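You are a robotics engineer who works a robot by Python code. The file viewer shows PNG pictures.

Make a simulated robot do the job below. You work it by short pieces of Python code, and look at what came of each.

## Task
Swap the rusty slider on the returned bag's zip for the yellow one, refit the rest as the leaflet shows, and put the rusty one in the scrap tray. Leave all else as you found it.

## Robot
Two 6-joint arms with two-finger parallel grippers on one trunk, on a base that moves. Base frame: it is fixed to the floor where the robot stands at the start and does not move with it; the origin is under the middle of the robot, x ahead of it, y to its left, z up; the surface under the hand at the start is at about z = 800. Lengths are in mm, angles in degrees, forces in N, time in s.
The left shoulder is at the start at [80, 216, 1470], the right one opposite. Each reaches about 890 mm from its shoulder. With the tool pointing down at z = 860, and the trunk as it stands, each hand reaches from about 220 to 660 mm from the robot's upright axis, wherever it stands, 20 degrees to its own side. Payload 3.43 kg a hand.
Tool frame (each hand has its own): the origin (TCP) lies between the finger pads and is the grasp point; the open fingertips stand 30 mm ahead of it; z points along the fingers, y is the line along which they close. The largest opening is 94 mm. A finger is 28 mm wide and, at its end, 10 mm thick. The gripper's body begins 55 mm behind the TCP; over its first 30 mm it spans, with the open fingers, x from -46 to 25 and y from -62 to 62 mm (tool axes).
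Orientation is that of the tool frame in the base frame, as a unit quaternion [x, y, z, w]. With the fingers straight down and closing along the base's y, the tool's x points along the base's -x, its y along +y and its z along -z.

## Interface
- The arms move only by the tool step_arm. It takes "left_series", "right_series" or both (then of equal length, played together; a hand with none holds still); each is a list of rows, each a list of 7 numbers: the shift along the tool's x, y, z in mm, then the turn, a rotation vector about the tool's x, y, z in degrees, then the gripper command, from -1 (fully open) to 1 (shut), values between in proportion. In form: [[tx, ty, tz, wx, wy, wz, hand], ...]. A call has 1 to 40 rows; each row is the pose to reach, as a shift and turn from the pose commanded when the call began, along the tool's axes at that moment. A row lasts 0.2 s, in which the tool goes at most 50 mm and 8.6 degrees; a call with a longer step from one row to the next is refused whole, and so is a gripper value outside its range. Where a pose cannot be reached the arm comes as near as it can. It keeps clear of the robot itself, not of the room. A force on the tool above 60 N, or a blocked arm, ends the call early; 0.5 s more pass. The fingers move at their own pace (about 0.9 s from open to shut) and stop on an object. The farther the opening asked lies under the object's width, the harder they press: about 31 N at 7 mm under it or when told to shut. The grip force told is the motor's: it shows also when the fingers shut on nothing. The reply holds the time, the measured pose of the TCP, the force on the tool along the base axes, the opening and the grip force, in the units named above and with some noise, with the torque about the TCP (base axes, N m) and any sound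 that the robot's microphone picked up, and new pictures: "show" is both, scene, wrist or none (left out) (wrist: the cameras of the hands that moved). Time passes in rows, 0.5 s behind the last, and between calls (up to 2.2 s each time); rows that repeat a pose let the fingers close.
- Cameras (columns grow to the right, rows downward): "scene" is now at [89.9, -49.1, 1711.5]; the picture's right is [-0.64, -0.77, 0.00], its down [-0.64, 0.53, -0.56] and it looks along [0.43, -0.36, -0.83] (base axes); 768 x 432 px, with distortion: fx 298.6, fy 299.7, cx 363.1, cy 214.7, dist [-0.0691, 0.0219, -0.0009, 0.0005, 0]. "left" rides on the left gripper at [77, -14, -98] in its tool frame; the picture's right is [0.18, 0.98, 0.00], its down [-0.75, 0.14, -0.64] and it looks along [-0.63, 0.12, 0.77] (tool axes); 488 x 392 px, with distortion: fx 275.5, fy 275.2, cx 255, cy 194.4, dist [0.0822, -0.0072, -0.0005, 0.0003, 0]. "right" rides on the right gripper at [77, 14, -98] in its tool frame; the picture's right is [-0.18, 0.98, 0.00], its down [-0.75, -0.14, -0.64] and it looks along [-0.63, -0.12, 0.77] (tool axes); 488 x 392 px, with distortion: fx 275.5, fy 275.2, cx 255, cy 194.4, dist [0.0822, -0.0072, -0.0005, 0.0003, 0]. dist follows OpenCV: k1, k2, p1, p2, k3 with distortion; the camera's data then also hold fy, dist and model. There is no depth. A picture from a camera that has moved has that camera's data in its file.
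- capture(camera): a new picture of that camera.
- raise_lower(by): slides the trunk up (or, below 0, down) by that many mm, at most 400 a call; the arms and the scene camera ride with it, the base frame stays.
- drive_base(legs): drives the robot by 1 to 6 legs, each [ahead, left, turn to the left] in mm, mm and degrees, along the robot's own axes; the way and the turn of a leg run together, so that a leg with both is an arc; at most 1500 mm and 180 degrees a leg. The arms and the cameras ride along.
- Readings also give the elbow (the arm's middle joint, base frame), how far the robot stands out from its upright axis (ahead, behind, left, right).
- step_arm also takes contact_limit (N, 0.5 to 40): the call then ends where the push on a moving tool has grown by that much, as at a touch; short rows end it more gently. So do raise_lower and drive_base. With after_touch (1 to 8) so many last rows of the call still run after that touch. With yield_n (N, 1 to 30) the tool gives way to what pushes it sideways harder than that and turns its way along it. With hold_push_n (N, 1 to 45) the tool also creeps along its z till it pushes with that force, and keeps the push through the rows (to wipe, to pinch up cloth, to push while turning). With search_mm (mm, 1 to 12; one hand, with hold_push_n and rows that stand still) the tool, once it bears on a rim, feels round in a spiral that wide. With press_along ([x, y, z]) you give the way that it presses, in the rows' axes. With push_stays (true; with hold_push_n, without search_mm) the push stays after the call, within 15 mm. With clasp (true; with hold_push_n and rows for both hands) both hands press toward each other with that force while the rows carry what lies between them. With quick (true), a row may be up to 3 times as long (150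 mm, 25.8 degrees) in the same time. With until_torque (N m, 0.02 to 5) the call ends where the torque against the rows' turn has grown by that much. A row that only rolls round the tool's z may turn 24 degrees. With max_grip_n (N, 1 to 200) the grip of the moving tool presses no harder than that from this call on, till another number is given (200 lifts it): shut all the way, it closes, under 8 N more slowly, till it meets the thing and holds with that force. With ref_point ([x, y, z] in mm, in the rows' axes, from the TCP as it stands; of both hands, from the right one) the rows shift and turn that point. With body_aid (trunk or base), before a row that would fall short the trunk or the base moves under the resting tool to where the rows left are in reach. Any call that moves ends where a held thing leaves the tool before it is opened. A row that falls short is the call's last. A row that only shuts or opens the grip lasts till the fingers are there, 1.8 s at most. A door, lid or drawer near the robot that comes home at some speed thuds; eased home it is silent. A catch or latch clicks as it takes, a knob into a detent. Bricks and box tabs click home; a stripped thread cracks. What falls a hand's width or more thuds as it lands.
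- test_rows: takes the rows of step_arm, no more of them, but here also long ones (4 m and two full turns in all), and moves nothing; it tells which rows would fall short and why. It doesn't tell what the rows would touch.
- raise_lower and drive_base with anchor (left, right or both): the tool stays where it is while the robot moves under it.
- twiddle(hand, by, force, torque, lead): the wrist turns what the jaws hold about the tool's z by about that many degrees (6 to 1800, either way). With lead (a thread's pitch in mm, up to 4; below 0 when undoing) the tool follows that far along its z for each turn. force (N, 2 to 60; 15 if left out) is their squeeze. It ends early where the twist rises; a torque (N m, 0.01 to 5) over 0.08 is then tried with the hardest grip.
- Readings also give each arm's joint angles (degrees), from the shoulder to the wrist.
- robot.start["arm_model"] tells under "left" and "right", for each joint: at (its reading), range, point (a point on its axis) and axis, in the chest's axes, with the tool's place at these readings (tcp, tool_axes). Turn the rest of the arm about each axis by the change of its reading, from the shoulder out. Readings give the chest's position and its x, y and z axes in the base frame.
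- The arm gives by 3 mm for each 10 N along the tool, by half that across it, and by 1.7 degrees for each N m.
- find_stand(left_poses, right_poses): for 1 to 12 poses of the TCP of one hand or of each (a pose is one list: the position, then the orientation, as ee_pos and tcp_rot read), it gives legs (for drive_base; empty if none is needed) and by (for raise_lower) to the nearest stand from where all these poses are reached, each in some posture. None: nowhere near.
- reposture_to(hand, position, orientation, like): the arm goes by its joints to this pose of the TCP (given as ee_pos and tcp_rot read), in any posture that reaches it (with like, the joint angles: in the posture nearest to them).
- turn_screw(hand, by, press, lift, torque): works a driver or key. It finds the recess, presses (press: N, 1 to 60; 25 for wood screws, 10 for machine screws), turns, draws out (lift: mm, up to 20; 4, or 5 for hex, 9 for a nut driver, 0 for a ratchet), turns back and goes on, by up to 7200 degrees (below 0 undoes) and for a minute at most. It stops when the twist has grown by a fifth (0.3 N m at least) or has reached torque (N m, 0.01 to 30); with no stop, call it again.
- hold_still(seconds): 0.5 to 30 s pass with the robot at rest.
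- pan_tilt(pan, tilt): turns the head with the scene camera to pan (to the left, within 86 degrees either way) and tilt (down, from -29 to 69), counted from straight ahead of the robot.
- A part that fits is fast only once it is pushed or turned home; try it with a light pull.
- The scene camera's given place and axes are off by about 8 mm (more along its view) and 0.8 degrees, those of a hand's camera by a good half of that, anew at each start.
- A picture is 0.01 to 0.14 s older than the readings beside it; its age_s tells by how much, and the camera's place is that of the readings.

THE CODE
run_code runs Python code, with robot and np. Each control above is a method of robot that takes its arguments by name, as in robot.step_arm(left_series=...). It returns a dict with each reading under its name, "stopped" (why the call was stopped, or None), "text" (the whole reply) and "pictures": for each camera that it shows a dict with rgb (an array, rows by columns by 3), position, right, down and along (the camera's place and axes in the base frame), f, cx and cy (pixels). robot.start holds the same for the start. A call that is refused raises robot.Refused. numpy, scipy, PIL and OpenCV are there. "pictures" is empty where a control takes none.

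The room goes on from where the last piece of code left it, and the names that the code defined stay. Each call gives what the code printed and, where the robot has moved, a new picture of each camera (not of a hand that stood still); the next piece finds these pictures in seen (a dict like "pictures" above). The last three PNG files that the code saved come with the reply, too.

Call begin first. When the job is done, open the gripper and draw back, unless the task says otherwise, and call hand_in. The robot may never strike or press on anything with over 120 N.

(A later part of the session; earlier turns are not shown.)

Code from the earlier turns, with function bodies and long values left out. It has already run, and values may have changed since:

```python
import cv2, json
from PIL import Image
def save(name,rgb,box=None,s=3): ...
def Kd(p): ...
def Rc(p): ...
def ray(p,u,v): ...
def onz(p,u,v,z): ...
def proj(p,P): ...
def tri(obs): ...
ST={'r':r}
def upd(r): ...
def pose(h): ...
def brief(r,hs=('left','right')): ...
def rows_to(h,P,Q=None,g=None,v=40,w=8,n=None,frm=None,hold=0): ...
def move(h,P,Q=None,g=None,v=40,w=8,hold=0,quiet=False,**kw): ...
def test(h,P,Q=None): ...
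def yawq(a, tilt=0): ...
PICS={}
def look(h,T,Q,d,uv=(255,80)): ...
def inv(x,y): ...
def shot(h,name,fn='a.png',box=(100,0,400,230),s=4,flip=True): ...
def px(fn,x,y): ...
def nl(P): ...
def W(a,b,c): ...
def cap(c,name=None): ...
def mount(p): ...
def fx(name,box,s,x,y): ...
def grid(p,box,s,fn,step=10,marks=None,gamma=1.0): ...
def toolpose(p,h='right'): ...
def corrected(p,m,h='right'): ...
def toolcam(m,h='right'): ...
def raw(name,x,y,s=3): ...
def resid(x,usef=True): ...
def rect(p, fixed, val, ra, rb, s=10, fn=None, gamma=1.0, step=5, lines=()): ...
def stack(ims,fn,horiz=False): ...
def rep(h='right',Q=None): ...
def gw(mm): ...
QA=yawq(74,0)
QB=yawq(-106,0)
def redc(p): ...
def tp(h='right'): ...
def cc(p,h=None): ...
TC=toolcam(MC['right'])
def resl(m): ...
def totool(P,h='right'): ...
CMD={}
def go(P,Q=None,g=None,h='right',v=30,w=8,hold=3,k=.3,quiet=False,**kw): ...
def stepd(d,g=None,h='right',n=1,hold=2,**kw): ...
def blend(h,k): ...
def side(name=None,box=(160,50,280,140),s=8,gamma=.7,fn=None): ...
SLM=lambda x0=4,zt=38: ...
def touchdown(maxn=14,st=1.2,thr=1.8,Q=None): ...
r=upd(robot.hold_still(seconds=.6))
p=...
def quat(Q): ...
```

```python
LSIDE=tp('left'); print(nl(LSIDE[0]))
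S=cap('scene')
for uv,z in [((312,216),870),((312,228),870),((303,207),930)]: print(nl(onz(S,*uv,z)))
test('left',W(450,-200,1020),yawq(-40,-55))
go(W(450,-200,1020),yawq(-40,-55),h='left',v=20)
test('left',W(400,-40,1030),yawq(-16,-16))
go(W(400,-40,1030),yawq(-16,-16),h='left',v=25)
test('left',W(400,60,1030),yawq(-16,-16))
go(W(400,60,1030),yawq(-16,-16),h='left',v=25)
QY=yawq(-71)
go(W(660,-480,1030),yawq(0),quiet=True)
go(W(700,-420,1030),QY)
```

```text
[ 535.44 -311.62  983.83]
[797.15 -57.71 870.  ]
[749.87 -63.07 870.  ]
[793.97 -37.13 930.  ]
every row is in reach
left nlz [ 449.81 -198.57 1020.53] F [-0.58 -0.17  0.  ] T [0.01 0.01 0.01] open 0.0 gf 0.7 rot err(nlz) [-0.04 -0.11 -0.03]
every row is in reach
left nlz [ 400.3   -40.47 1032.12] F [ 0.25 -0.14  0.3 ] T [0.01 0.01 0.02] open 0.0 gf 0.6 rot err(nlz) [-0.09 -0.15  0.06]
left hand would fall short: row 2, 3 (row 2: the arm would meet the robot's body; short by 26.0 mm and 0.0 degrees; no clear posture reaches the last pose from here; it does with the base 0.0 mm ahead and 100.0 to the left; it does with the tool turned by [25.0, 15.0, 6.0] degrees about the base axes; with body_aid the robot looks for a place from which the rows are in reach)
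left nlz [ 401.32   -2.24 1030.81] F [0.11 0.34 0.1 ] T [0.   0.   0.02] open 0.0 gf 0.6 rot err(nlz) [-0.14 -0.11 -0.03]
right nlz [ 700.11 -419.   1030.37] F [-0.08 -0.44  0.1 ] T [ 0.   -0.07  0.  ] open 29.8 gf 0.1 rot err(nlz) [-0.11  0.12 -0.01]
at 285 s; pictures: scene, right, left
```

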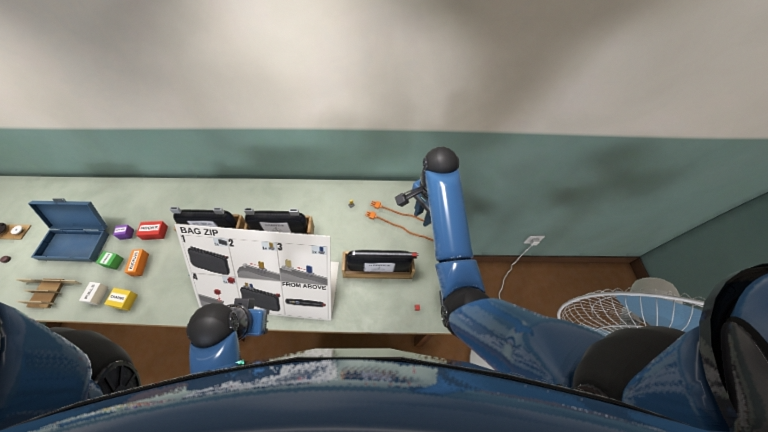

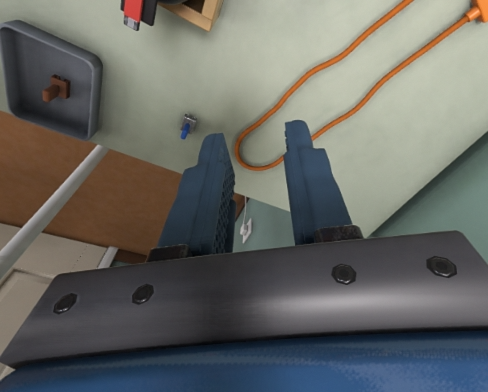

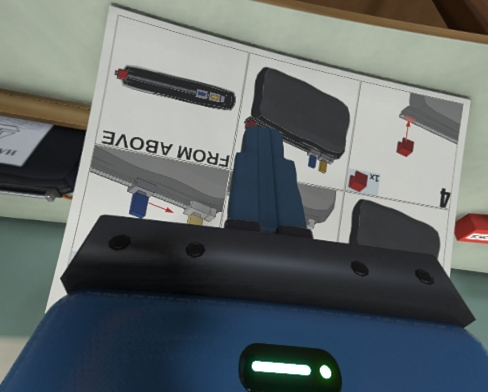

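```python
r=upd(robot.drive_base(legs=[[0,0,35]],anchor='right')); brief(r); print(r['robot x, y, heading'])
if not r['stopped']:
    r=upd(robot.raise_lower(by=-130,anchor='right')); brief(r); print(r['chest position'],nl(r['right_elbow']),r['right_joint angles'])
blend('left',1); blend('right',1)
test('right',W(875,-200,960),QY); test('right',W(875,-200,845),QY)
```

```text
left pos [231.1, 33.8, 1031.4] q [-0.169, 0.976, 0.023, 0.138] F [-0.6, 0.6, 0.2] T [-0.01, 0.0, 0.02] open 0.0 gf 0.6
right pos [561.0, -591.3, 1029.8] q [0.577, 0.817, 0.002, -0.001] F [0.0, 0.3, -0.3] T [0.0, 0.03, 0.01] open 29.8 gf 0.1
[76.1, -283.6, 20.6]
left pos [232.1, 34.6, 1020.6] q [-0.169, 0.976, 0.024, 0.138] F [-0.2, -0.3, -0.9] T [0.02, 0.03, 0.0] open 0.0 gf 0.5
right pos [561.2, -591.3, 1029.7] q [0.577, 0.817, 0.001, 0.0] F [0.2, -0.2, 0.5] T [0.0, 0.0, 0.0] open 29.8 gf 0.0
  > right hand out of reach, approached as far as the arm can: row 1
[79.7, -281.3, 1493.9] [ 400.82 -379.86 1135.8 ] [43.3, 2.6, 0.0, 112.3, 0.1, -114.9, 48.0]
every row is in reach
right hand would fall short: row 9 (row 9: the arm is stretched; short by 32.0 mm and 0.0 degrees; the last pose is in reach with the trunk moved by -150.0 mm; with body_aid the robot looks for a place from which the rows are in reach)
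at 292 s; pictures: scene, right, left
```

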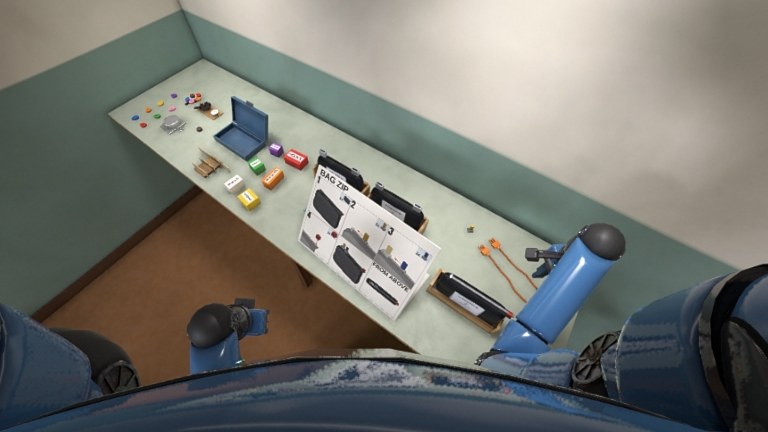

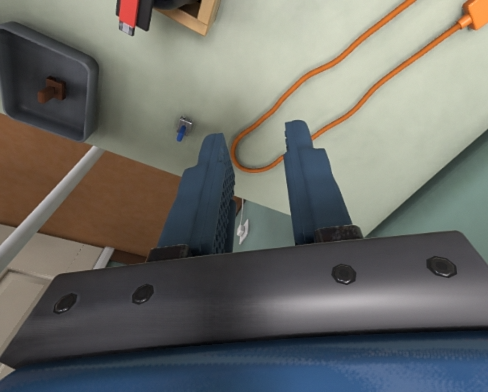

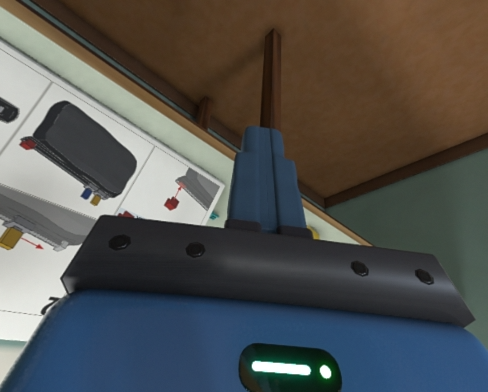

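```python
go(W(800,-300,1020),QY,v=25,quiet=True)
go(W(872,-205,1010),QY,v=20); print(nl(ST['r']['right_elbow']))
r=upd(robot.raise_lower(by=-100,contact_limit=8)); blend('right',1); blend('left',1); rep('right',QY); print(nl(r['right_elbow']))
test('right',W(875,-200,845),QY)
p=cap('right','y1'); rect(cc(p),'z',809.5,(-175,-225),(900,850),s=14,step=5,fn='a.png');
```

```text
right nlz [ 872.88 -204.82 1008.76] F [ 0.51  0.04 -0.8 ] T [ 0.04 -0.04  0.03] open 29.8 gf 0.0 rot err(nlz) [ 0.01 -0.14 -0.03]
[ 570.31 -301.93 1215.  ]
right nlz [ 873.51 -205.22  909.61] F [ 0.04 -0.51  0.3 ] T [-0.01  0.03  0.  ] open 29.8 gf 0.0 rot err(nlz) [-0.02 -0.15 -0.07]
[ 569.9 -303.4 1115.3]
every row is in reach
at 303 s; pictures: scene, right, left, a.png
```

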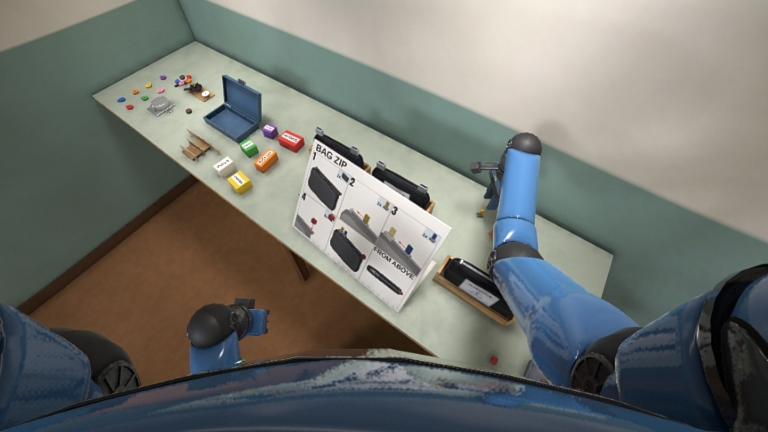

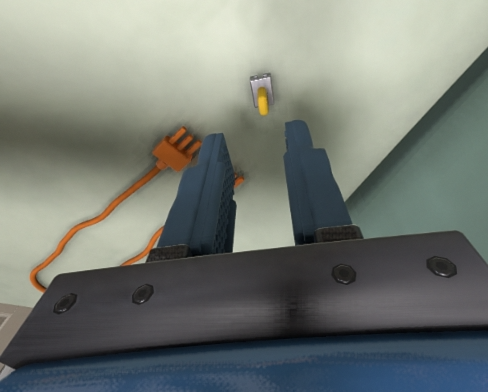

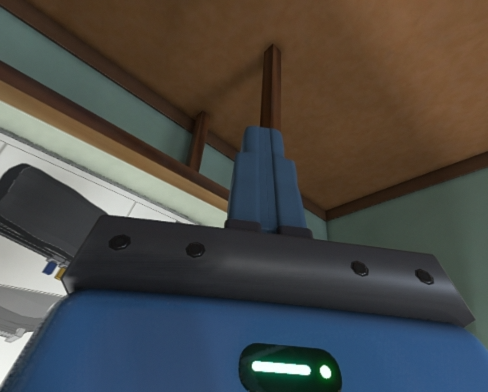

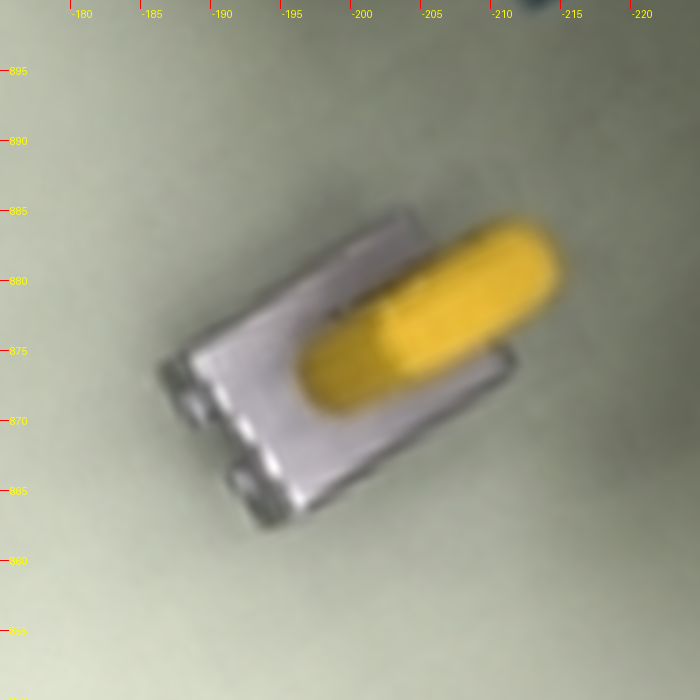

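```python
QY=yawq(-71.8)
go(W(876.2,-203,880),QY,v=10)
go(W(876.2,-203,848),QY,v=8,contact_limit=4); print(nl(ST['r']['right_elbow']))
p=cap('right','y2'); stack([grid(PICS['blue_rel'],(220,95,300,185),8,None,marks=proj(TC,SLM())),grid(p,(220,95,300,185),8,None,marks=proj(TC,SLM()))],'a.png',True)
```

```text
right nlz [ 874.29 -204.16  881.46] F [-0.03 -0.63 -0.8 ] T [ 0.03 -0.    0.  ] open 29.8 gf 0.0 rot err(nlz) [ 0.05 -0.2   0.25]
right nlz [ 875.65 -203.11  847.92] F [-0.48 -0.87 -0.5 ] T [-0.02 -0.02  0.02] open 29.8 gf 0.0 rot err(nlz) [ 0.04 -0.02 -0.28]
[ 577.79 -300.83 1121.6 ]
at 306 s; pictures: scene, right, a.png
```

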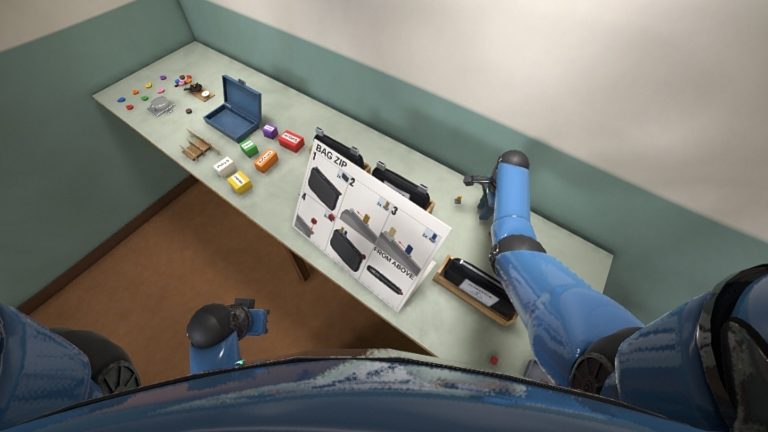

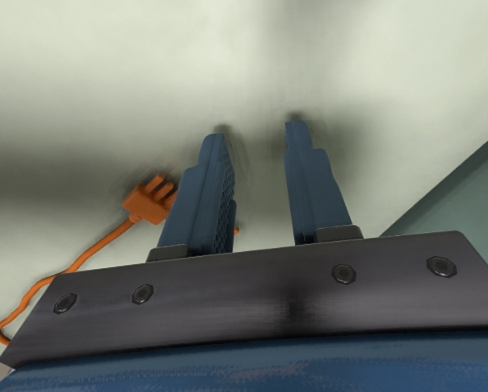

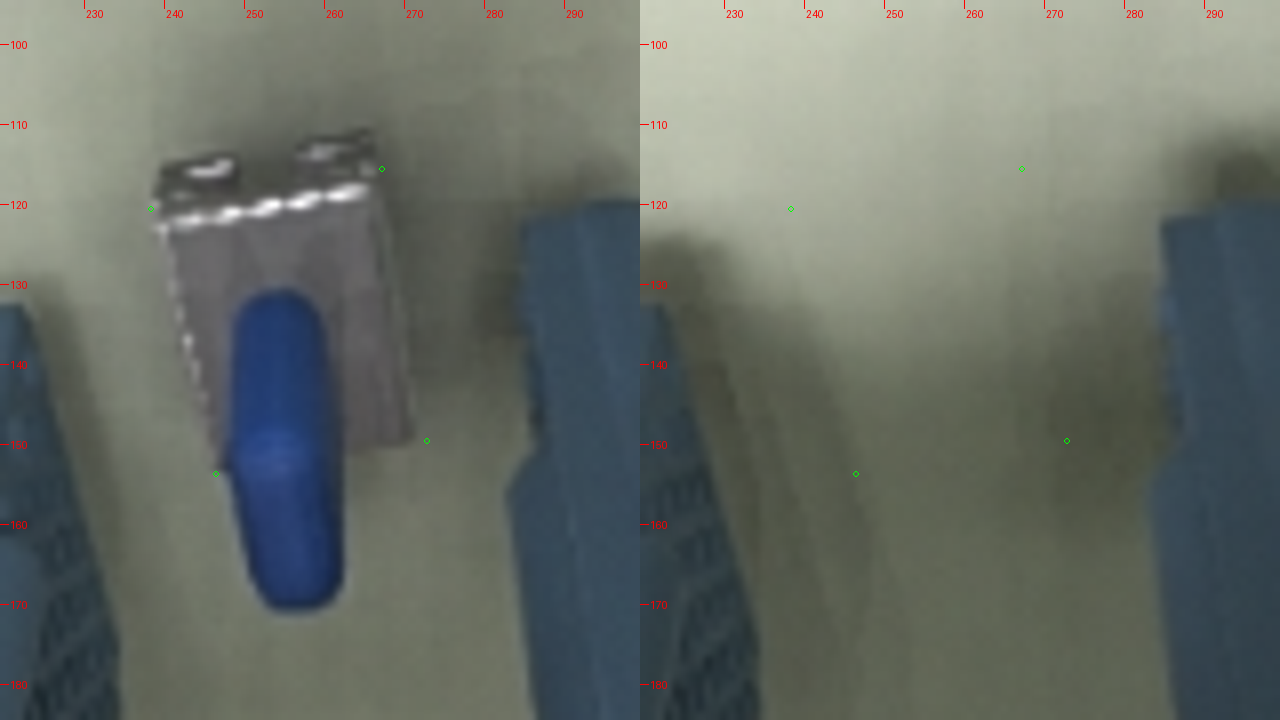

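```python
print(ST['r']['text'])
S=cap('scene','s_y'); save('a.png',S['rgb'],(420,140,540,250),9)
print(nl(onz(S,458,201,805)), nl(onz(S,480,214,805)))
```

```text
clock: 306.1
left_ee_pos: [231.4, 34.1, 918.9]
left_tcp_rot: [-0.169, 0.976, 0.023, 0.138]
left_force: [-0.6, -0.7, 0.0]
left_mean force: [0.08, 0.14, 0.02]
left_wrist_torque: [-0.02, -0.01, -0.04]
left_opening: 0.0
left_gripper_force: 0.4
left_joint angles: [13.0, -39.0, 0.0, 140.7, 4.0, -86.1, -13.9]
left_elbow: [-90.3, -164.3, 1088.2]
right_ee_pos: [786.3, -436.2, 847.9]
right_tcp_rot: [0.589, 0.808, 0.001, 0.0]
right_force: [-0.7, -0.7, -0.5]
right_mean force: [-0.32, -0.12, 0.08]
right_wrist_torque: [-0.02, -0.01, 0.02]
right_opening: 29.8
right_gripper_force: 0.0
right_joint angles: [18.9, 36.0, 0.0, 48.1, 0.0, -84.1, 74.0]
right_elbow: [472.5, -448.4, 1121.6]
right joints allow a turn about the tool's z of: [90.0, -240.0]
trunk travel left (down, up): [-724.0, 116.0]
robot x, y, heading: [76.1, -283.6, 20.6]
stands out: [655.0, 399.0, 379.0, 444.0]
chest position: [80.0, -281.5, 1393.7]
chest axes: [[0.9349, 0.3548, -0.0001], [-0.3548, 0.9349, 0.0], [0.0001, 0.0, 1.0]]
head pan, tilt: [0.0, 57.9]
[890.56 -99.89 805.  ] [ 887.85 -183.06  805.  ]
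at 306 s; pictures: a.png
```

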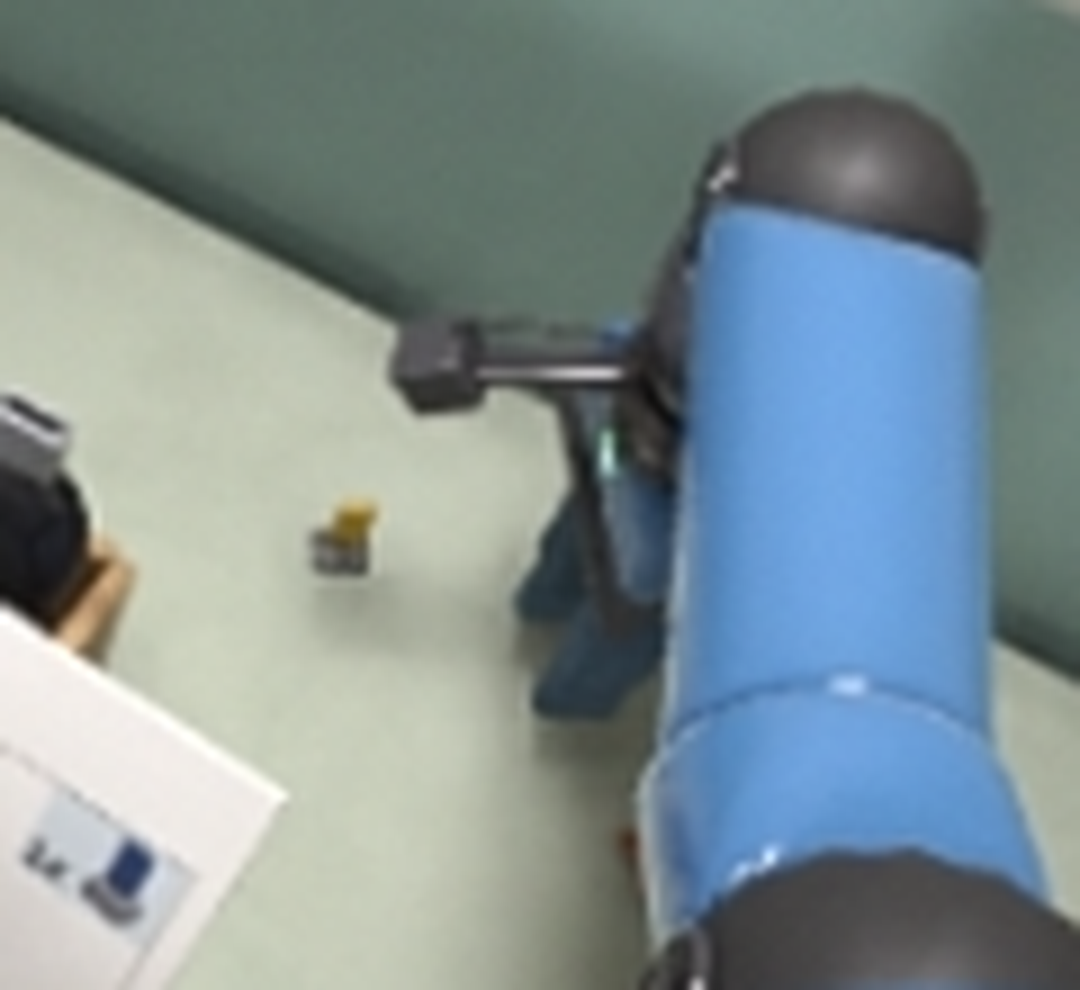

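```python
go(W(876,-203,950),QY,v=15)
r=upd(robot.raise_lower(by=-40,contact_limit=8)); blend('right',1); blend('left',1)
test('right',W(876,-150,950),yawq(-71.8))
go(W(876,-150,950),QY,v=15,contact_limit=5); print(nl(ST['r']['right_elbow']))
p=cap('right','y3'); rect(cc(p),'z',809.5,(-85,-145),(910,850),s=12,step=5,fn='a.png');
```

```text
right nlz [ 876.19 -204.45  947.92] F [0.07 0.12 0.3 ] T [0.01 0.   0.01] open 29.8 gf 0.0 rot err(nlz) [ 0.01  0.03 -0.25]
every row is in reach
right nlz [ 876.07 -149.07  952.79] F [-0.22  0.04 -0.2 ] T [-0.02  0.03  0.01] open 29.8 gf 0.1 rot err(nlz) [-0.    0.03  0.24]
[ 587.53 -271.3  1099.1 ]
at 315 s; pictures: scene, right, left, a.png
```

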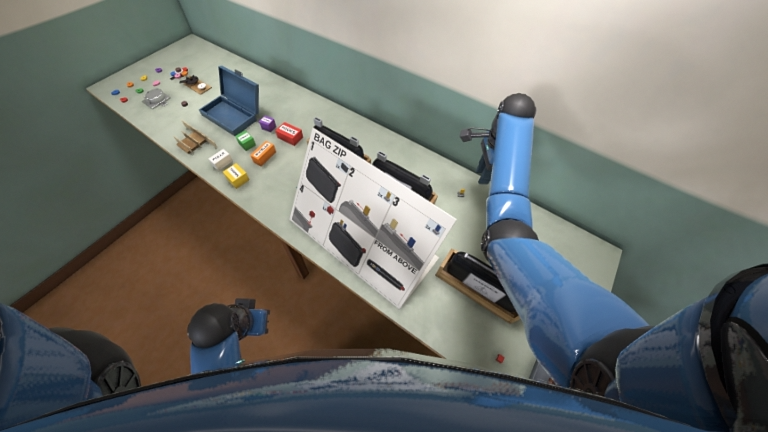

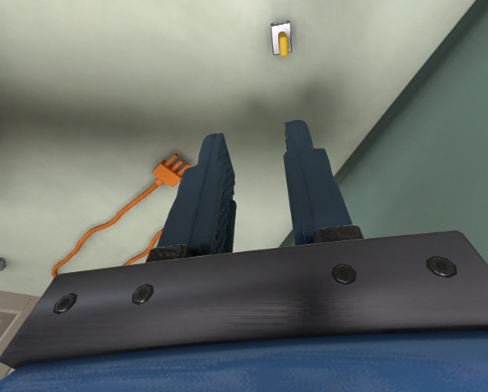

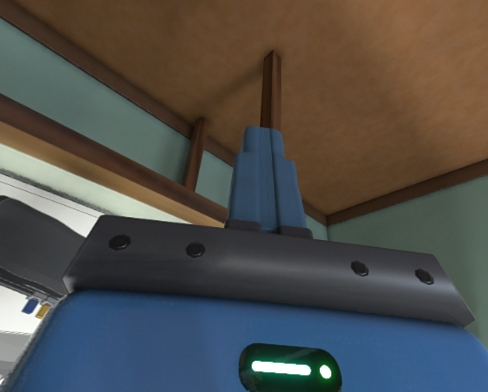

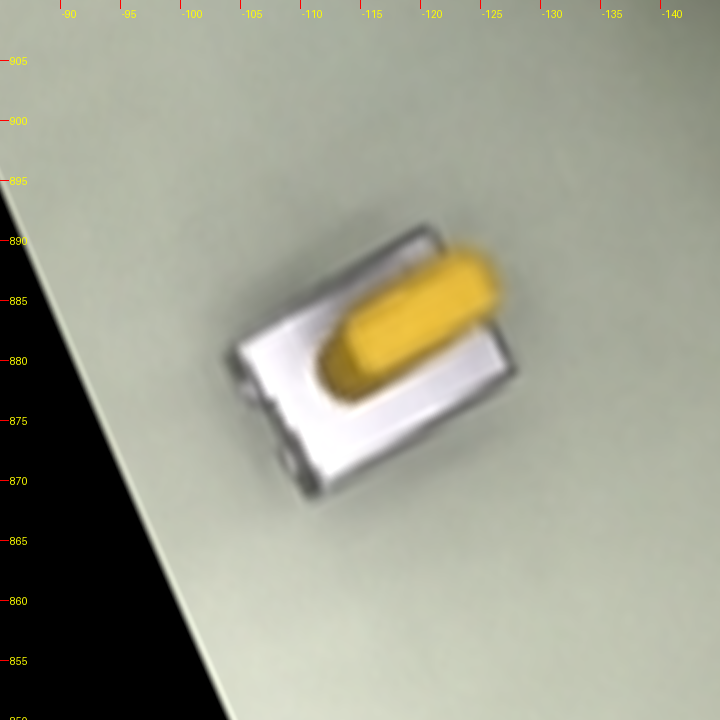

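```python
QY=yawq(-73.7); PY=W(882.2,-119.6,848)
t=test('right',PY,QY)
if t['every row is in reach']:
    go(PY+W(0,0,60),QY,v=10,contact_limit=5); print(nl(ST['r']['right_elbow']))
    go(PY+W(0,0,28),QY,v=8,contact_limit=5); print(nl(ST['r']['right_elbow']))
    p=cap('right','y4'); rect(cc(p),'z',809.5,(-90,-140),(905,855),s=14,step=5,fn='a.png')
    S=cap('scene'); save('b.png',S['rgb'],(380,90,560,270),5)
```

```text
every row is in reach
at 315 s; pictures: scene
```

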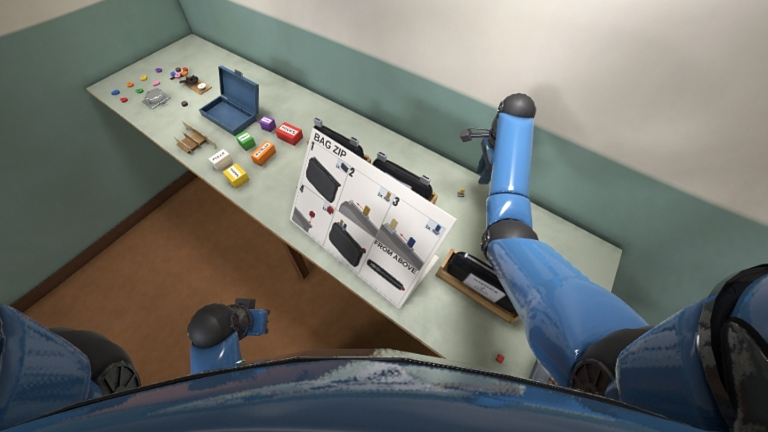

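```python
def ok(h,P,Q): 
    if h not in CMD: blend(h,1)
    t=robot.test_rows(**{h+'_series':rows_to(h,P,Q,frm=CMD[h])})['text']
    if 'every row is in reach' not in t: print(t); return False
    return True
go(PY+W(0,0,60),QY,v=10,contact_limit=5); print(nl(ST['r']['right_elbow']))
go(PY+W(0,0,28),QY,v=8,contact_limit=5); print(nl(ST['r']['right_elbow']))
p=cap('right','y4'); rect(cc(p),'z',809.5,(-90,-140),(905,855),s=14,step=5,fn='a.png')
S=cap('scene'); save('b.png',S['rgb'],(380,90,560,270),5)
```

```text
right nlz [ 882.06 -118.74  906.33] F [0.52 0.36 0.6 ] T [-0.01 -0.04  0.01] open 29.8 gf 0.1 rot err(nlz) [-0.13  0.25  0.21]
[ 596.85 -256.25 1113.  ]
right nlz [ 881.68 -117.68  876.2 ] F [-0.67 -0.19 -0.5 ] T [-0.01  0.01 -0.01] open 29.8 gf 0.0 rot err(nlz) [-0.15  0.18  0.19]
[ 598.96 -250.55 1114.5 ]
at 320 s; pictures: scene, right, a.png, b.png
```

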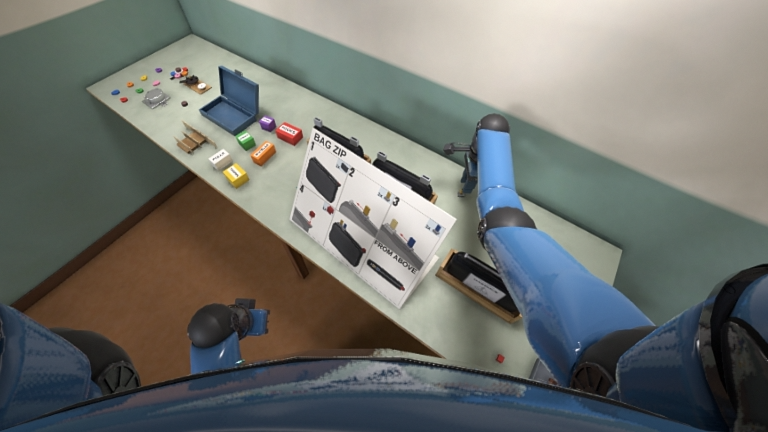

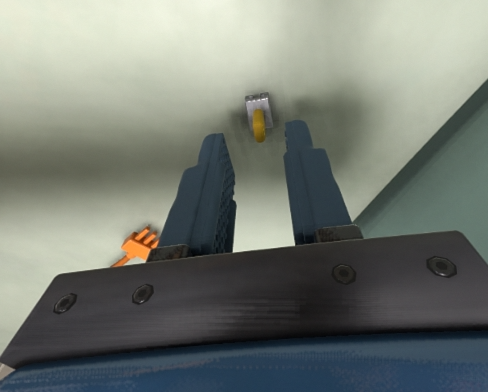

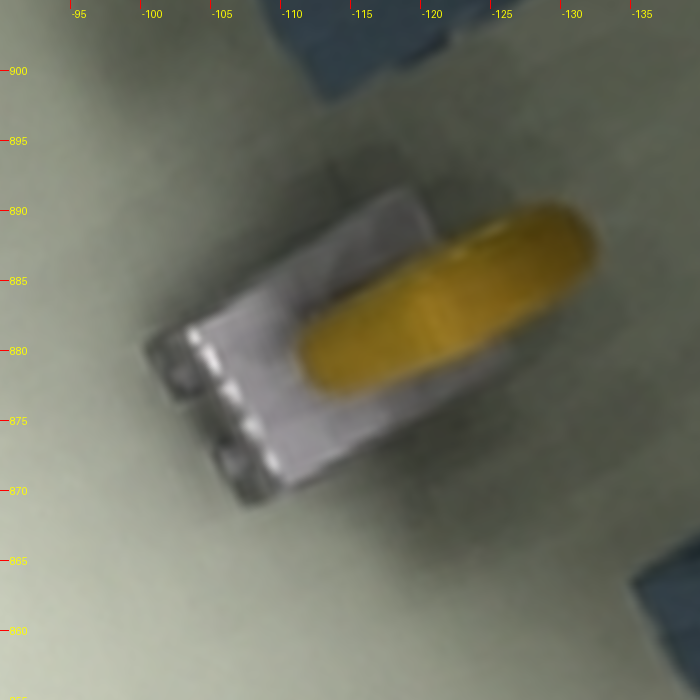

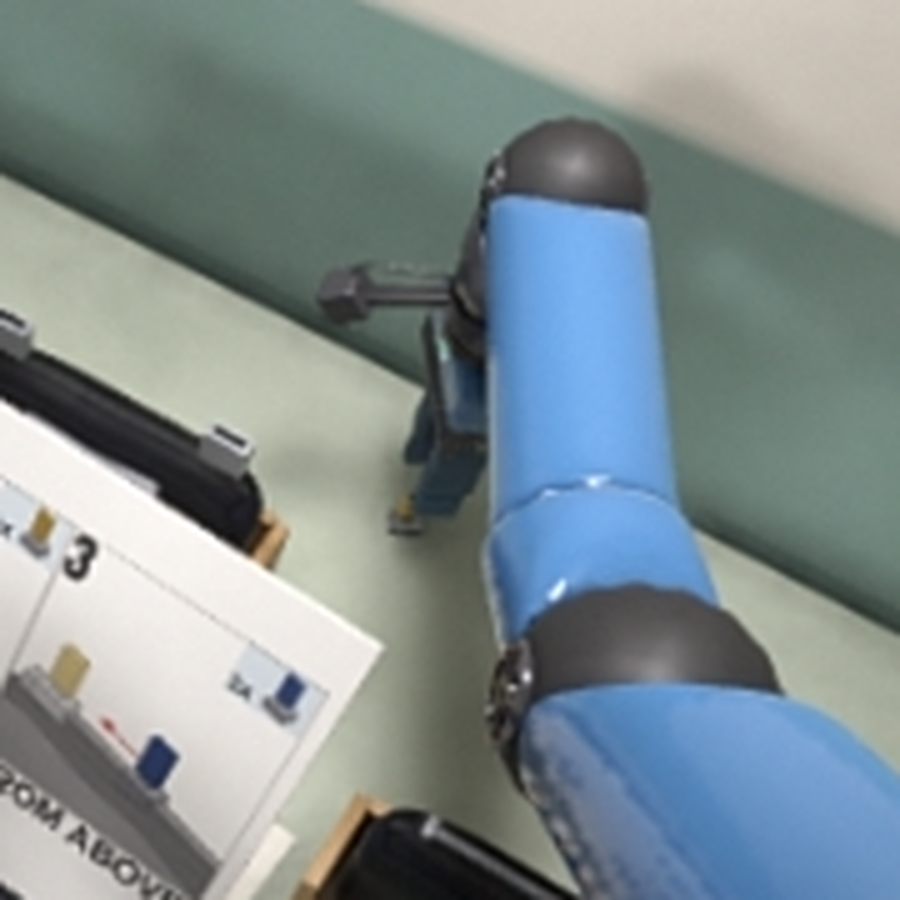

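```python
go(W(883,-118.5,848),QY,v=7,contact_limit=4)
p=cap('right','y5'); stack([grid(PICS['blue_rel'],(220,95,300,185),8,None,marks=proj(TC,SLM())),grid(p,(220,95,300,185),8,None,marks=proj(TC,SLM()))],'a.png',True)
```

```text
right nlz [ 883.59 -118.61  847.37] F [ 0.03 -0.1  -0.3 ] T [ 0.01 -0.01  0.01] open 29.8 gf 0.1 rot err(nlz) [-0.17  0.18  0.17]
at 322 s; pictures: scene, right, a.png
```

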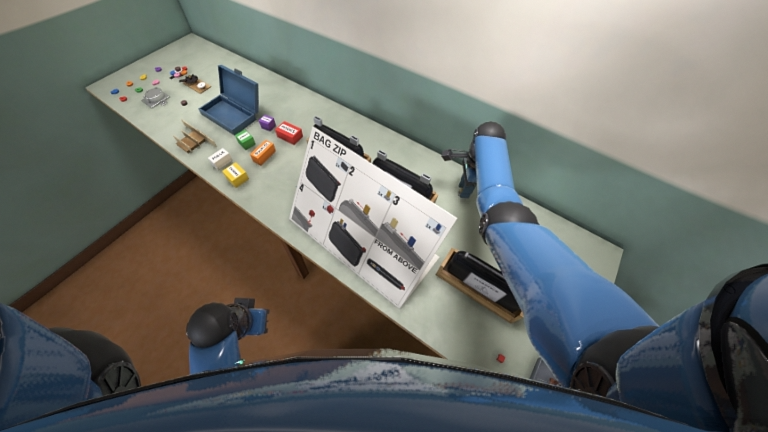

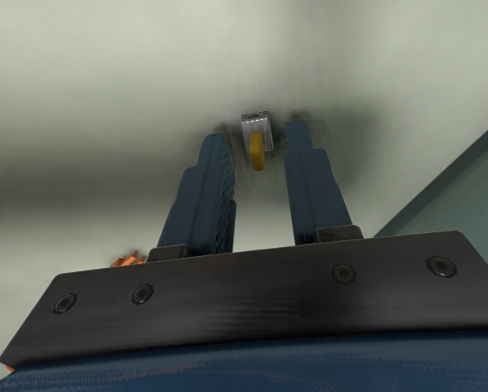

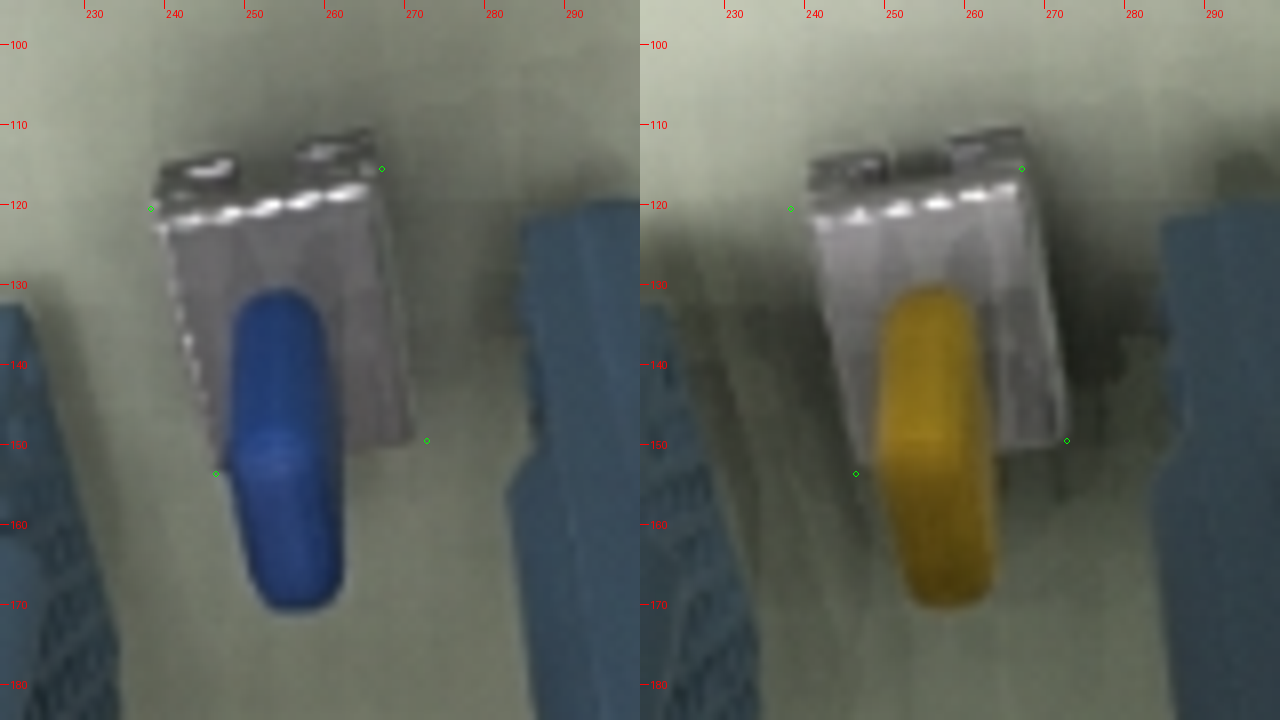

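```python
stepd((0,0,0),g=gw(14)); stepd((0,0,0),g=1,hold=3); rep('right',QY)
go(W(880,-125,900),QY,v=10)
p=cap('right','y6'); stack([grid(PICS['blue_down'],(225,95,285,165),10,None),grid(p,(225,95,285,165),10,None)],'a.png',True)
if ok('right',W(860,-260,930),QY): go(W(860,-260,930),QY,v=20)
```

```text
right nlz [ 882.87 -119.18  847.79] F [-0.07  0.6   0.  ] T [-0.    0.01 -0.01] open 5.0 gf 30.8 rot err(nlz) [ 0.09 -0.09  0.17]
right nlz [ 878.95 -125.65  898.5 ] F [-0.63  0.03  0.3 ] T [ 0.04 -0.01  0.01] open 5.0 gf 31.1 rot err(nlz) [ 0.05 -0.1   0.13]
right nlz [ 859.89 -260.1   929.85] F [-0.41  0.71 -0.9 ] T [-0.01 -0.   -0.04] open 5.0 gf 31.1 rot err(nlz) [ 0.03 -0.15  0.19]
at 328 s; pictures: scene, right, a.png
```

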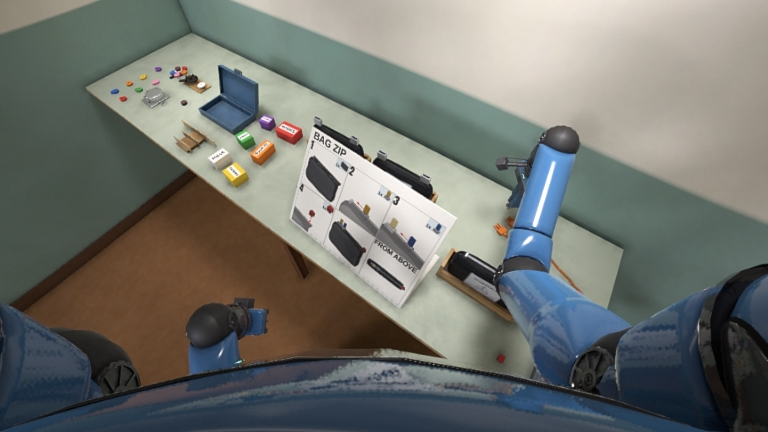

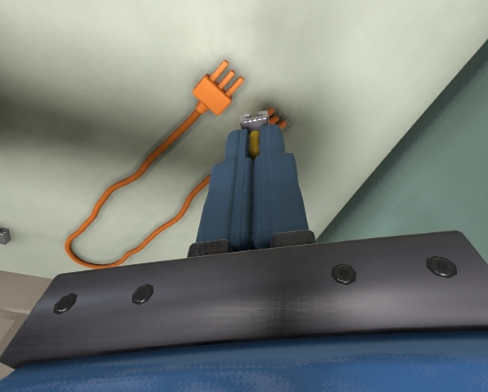

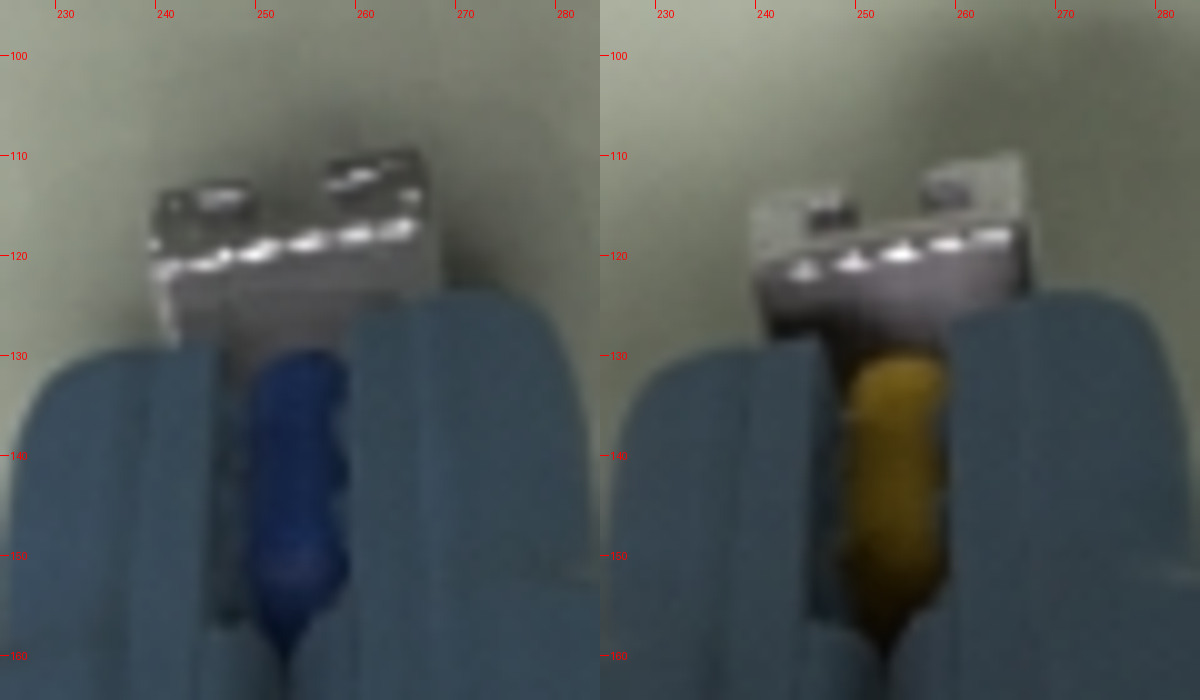

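```python
r=upd(robot.raise_lower(by=150)); blend('right',1); blend('left',1); brief(r); print(r['chest position'])
if ok('right',W(720,-430,1020),QY):
    go(W(720,-430,1020),QY,v=25)
    r=upd(robot.drive_base(legs=[[0,0,-35.3]],anchor='right')); brief(r); print(r['robot x, y, heading'])
    blend('right',1); blend('left',1); print(nl(CMD['left'][0]),nl(CMD['right'][0]))
```

```text
left pos [230.5, 33.9, 1028.8] q [-0.168, 0.976, 0.023, 0.137] F [-0.6, 0.5, -0.3] T [0.0, -0.03, 0.0] open 0.0 gf 0.7
right pos [755.8, -488.0, 1077.7] q [0.599, 0.801, 0.001, 0.0] F [0.1, 0.6, -1.1] T [0.03, 0.02, -0.04] open 5.0 gf 30.8
[81.3, -280.8, 1501.6]
right nlz [ 718.9  -427.87 1020.56] F [-0.21  0.36  0.  ] T [ 0.01  0.01 -0.02] open 5.0 gf 31.4 rot err(nlz) [-0.01  0.22 -0.3 ]
left pos [383.4, -108.4, 1029.5] q [0.13, 0.982, -0.019, 0.138] F [-0.1, 0.2, 0.7] T [-0.01, 0.01, -0.01] open 0.0 gf 0.8
right pos [577.7, -603.8, 1020.2] q [0.598, 0.801, -0.002, 0.001] F [0.1, 0.3, -1.3] T [0.03, 0.01, -0.03] open 5.0 gf 30.8
[82.3, -280.2, -13.6]
[ 398.3     2.19 1030.38] [ 721.54 -421.36 1020.4 ]
at 339 s; pictures: scene, right, left
```

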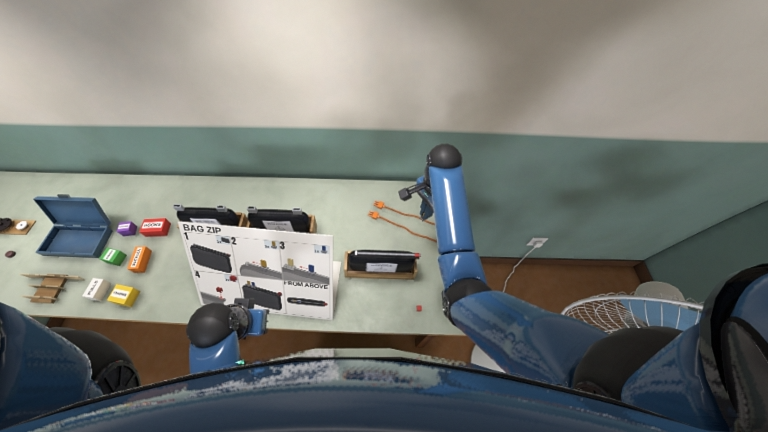

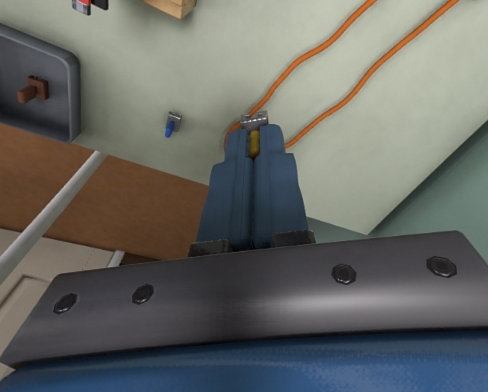

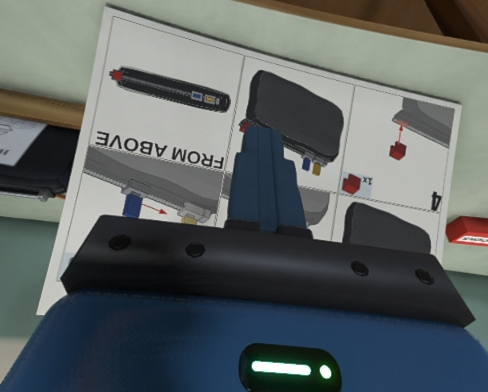

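```python
if ok('right',W(615,-445,1010),QB): go(W(615,-445,1010),QB,v=25)
for P_,Q_ in [(W(410,-60,1030),yawq(-18,-20)),(W(450,-200,1020),yawq(-40,-55)),LSIDE]:
    if not ok('left',P_,Q_): break
    go(P_,Q_,h='left',v=20)
go(W(615,-432,982.3),QB,v=8,contact_limit=4)
def cmpview(tag,ref=5):
    p=cap('right',tag); a=[grid(q,(228,72,278,132),9,None,gamma=.85) for q in (PICS[f'ref{ref}'],p)]
    stack(a,'a.png',True)
    s=side('s'+tag,box=(160,60,240,120),s=9)
    b=PICS[f'sref{ref}']['rgb'][60:120,160:240][::-1,::-1].astype(float)
    stack([Image.fromarray((255*(b/255)**.7).astype(np.uint8)).resize((720,540),Image.BICUBIC),s],'b.png',True)
cmpview('y7')
```

```text
right nlz [ 616.22 -444.35 1008.13] F [ 0.37 -0.21  0.  ] T [-0.01  0.01  0.01] open 5.0 gf 31.0 rot err(nlz) [-0.05  0.15  0.14]
left nlz [ 410.46  -60.03 1028.07] F [ 0.04 -0.51 -0.9 ] T [ 0.01  0.01 -0.01] open 0.0 gf 0.6 rot err(nlz) [-0.05 -0.01 -0.12]
left nlz [ 448.34 -200.72 1019.89] F [ 0.06 -0.19  0.2 ] T [ 0.    0.   -0.02] open 0.0 gf 0.7 rot err(nlz) [ 0.15 -0.17  0.1 ]
left nlz [ 535.91 -311.06  984.89] F [-0.3   1.06  1.  ] T [-0.02  0.03  0.01] open 0.0 gf 1.2 rot err(nlz) [-0.16 -0.01  0.17]
right nlz [ 613.34 -431.99  982.1 ] F [ 1.17 -0.08 -0.6 ] T [-0.02 -0.01  0.  ] open 5.0 gf 30.7 rot err(nlz) [-0.15  0.14  0.24]
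at 349 s; pictures: scene, right, left, a.png, b.png
```

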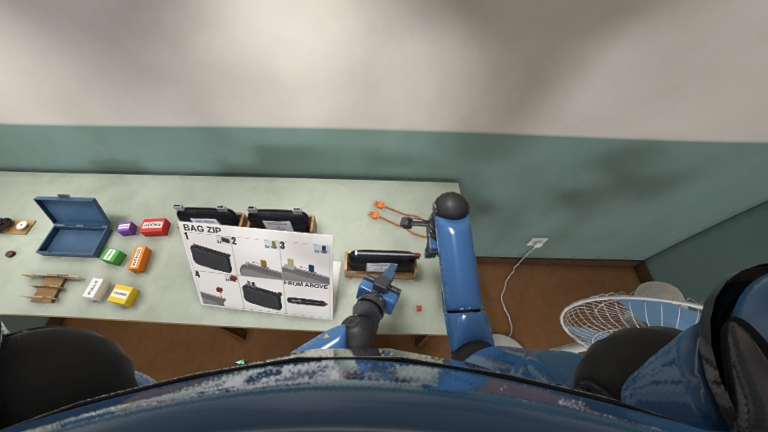

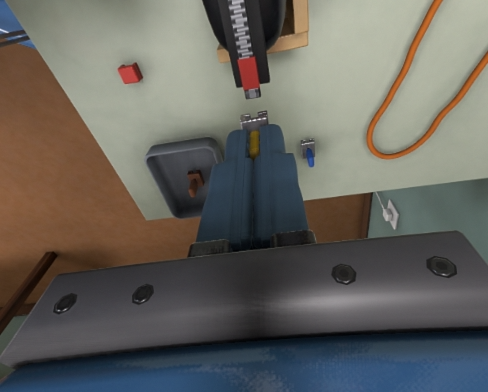

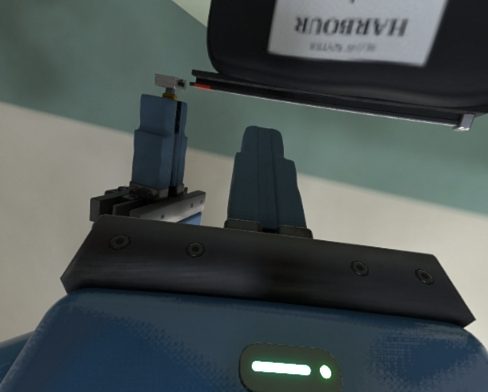

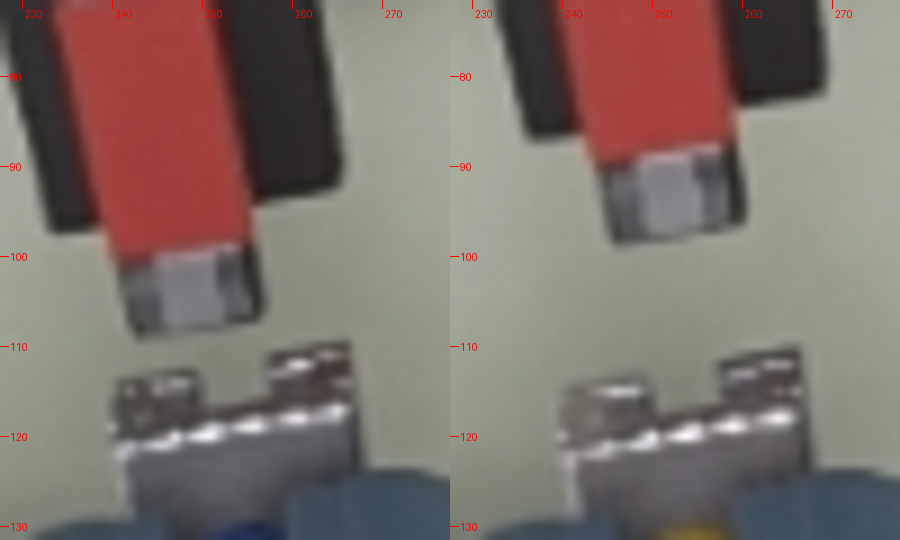

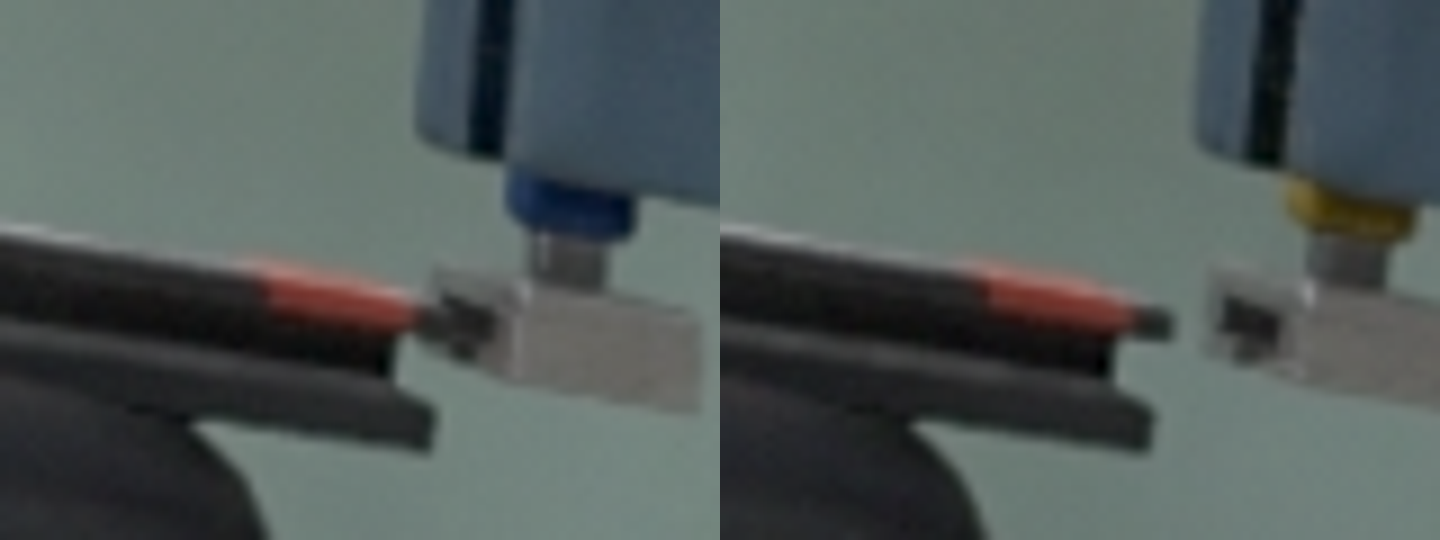

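```python
def mark(p,zt=40.8):
    a=p['rgb'][20:135,215:290].astype(float); red=a[...,0]-np.maximum(a[...,1],a[...,2])
    m=(red>45).astype(np.uint8); n_,lab,st,_=cv2.connectedComponentsWithStats(m)
    k=1+np.argmax(st[1:,4]); m=cv2.dilate((lab==k).astype(np.uint8),np.ones((5,5),np.uint8))
    top=np.median(red[lab==k]); w=np.clip(red/top,0,1)*m*(red>8)
    ys=np.where((lab==k).sum(1)>=0.8*(lab==k).sum(1).max())[0][1:-1]
    pts=np.array([onz(TC,215+(w[y]*np.arange(75)).sum()/w[y].sum(),20+y,zt) for y in ys])
    yy,xx=np.mgrid[20:135,215:290]; c=onz(TC,(w*xx).sum()/w.sum(),(w*yy).sum()/w.sum(),zt)
    return c,pts[:,1].mean()
for k in ('ref2','ref3','ref4','ref5','y7'): print(k,mark(PICS[k]))
```

```text
ref2 (array([17.74, -0.15, 40.8 ]), np.float64(-0.21288669935801177))
ref3 (array([20.35, -0.14, 40.8 ]), np.float64(-0.184175117936919))
ref4 (array([24.24, -0.28, 40.8 ]), np.float64(-0.3195839533366626))
ref5 (array([30.01, -0.78, 40.8 ]), np.float64(-0.8284456556251201))
y7 (array([34.89,  1.99, 40.8 ]), np.float64(1.9574712628495232))
at 349 s; pictures: none, as the robot has not moved
```

```python
stepd((2.1,4,-.3),n=3,hold=3)
for i in range(4):
    c,y=mark(cap('right')); print(c,y)
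    if abs(y+.2)<.4: break
    stepd(((y+.2)*.8,0,0),hold=3)
rep('right',QB); cmpview('y8')
```

```text
[31.4  -0.69 40.8 ] -0.7268511549276229
[31.35 -0.61 40.8 ] -0.6379905833649144
[30.9  -0.34 40.8 ] -0.37025207814764194
right nlz [ 616.29 -428.66  981.45] F [0.01 0.32 0.2 ] T [ 0.   -0.01  0.01] open 5.0 gf 31.1 rot err(nlz) [-0.15  0.14  0.28]
at 352 s; pictures: scene, right, a.png, b.png
```

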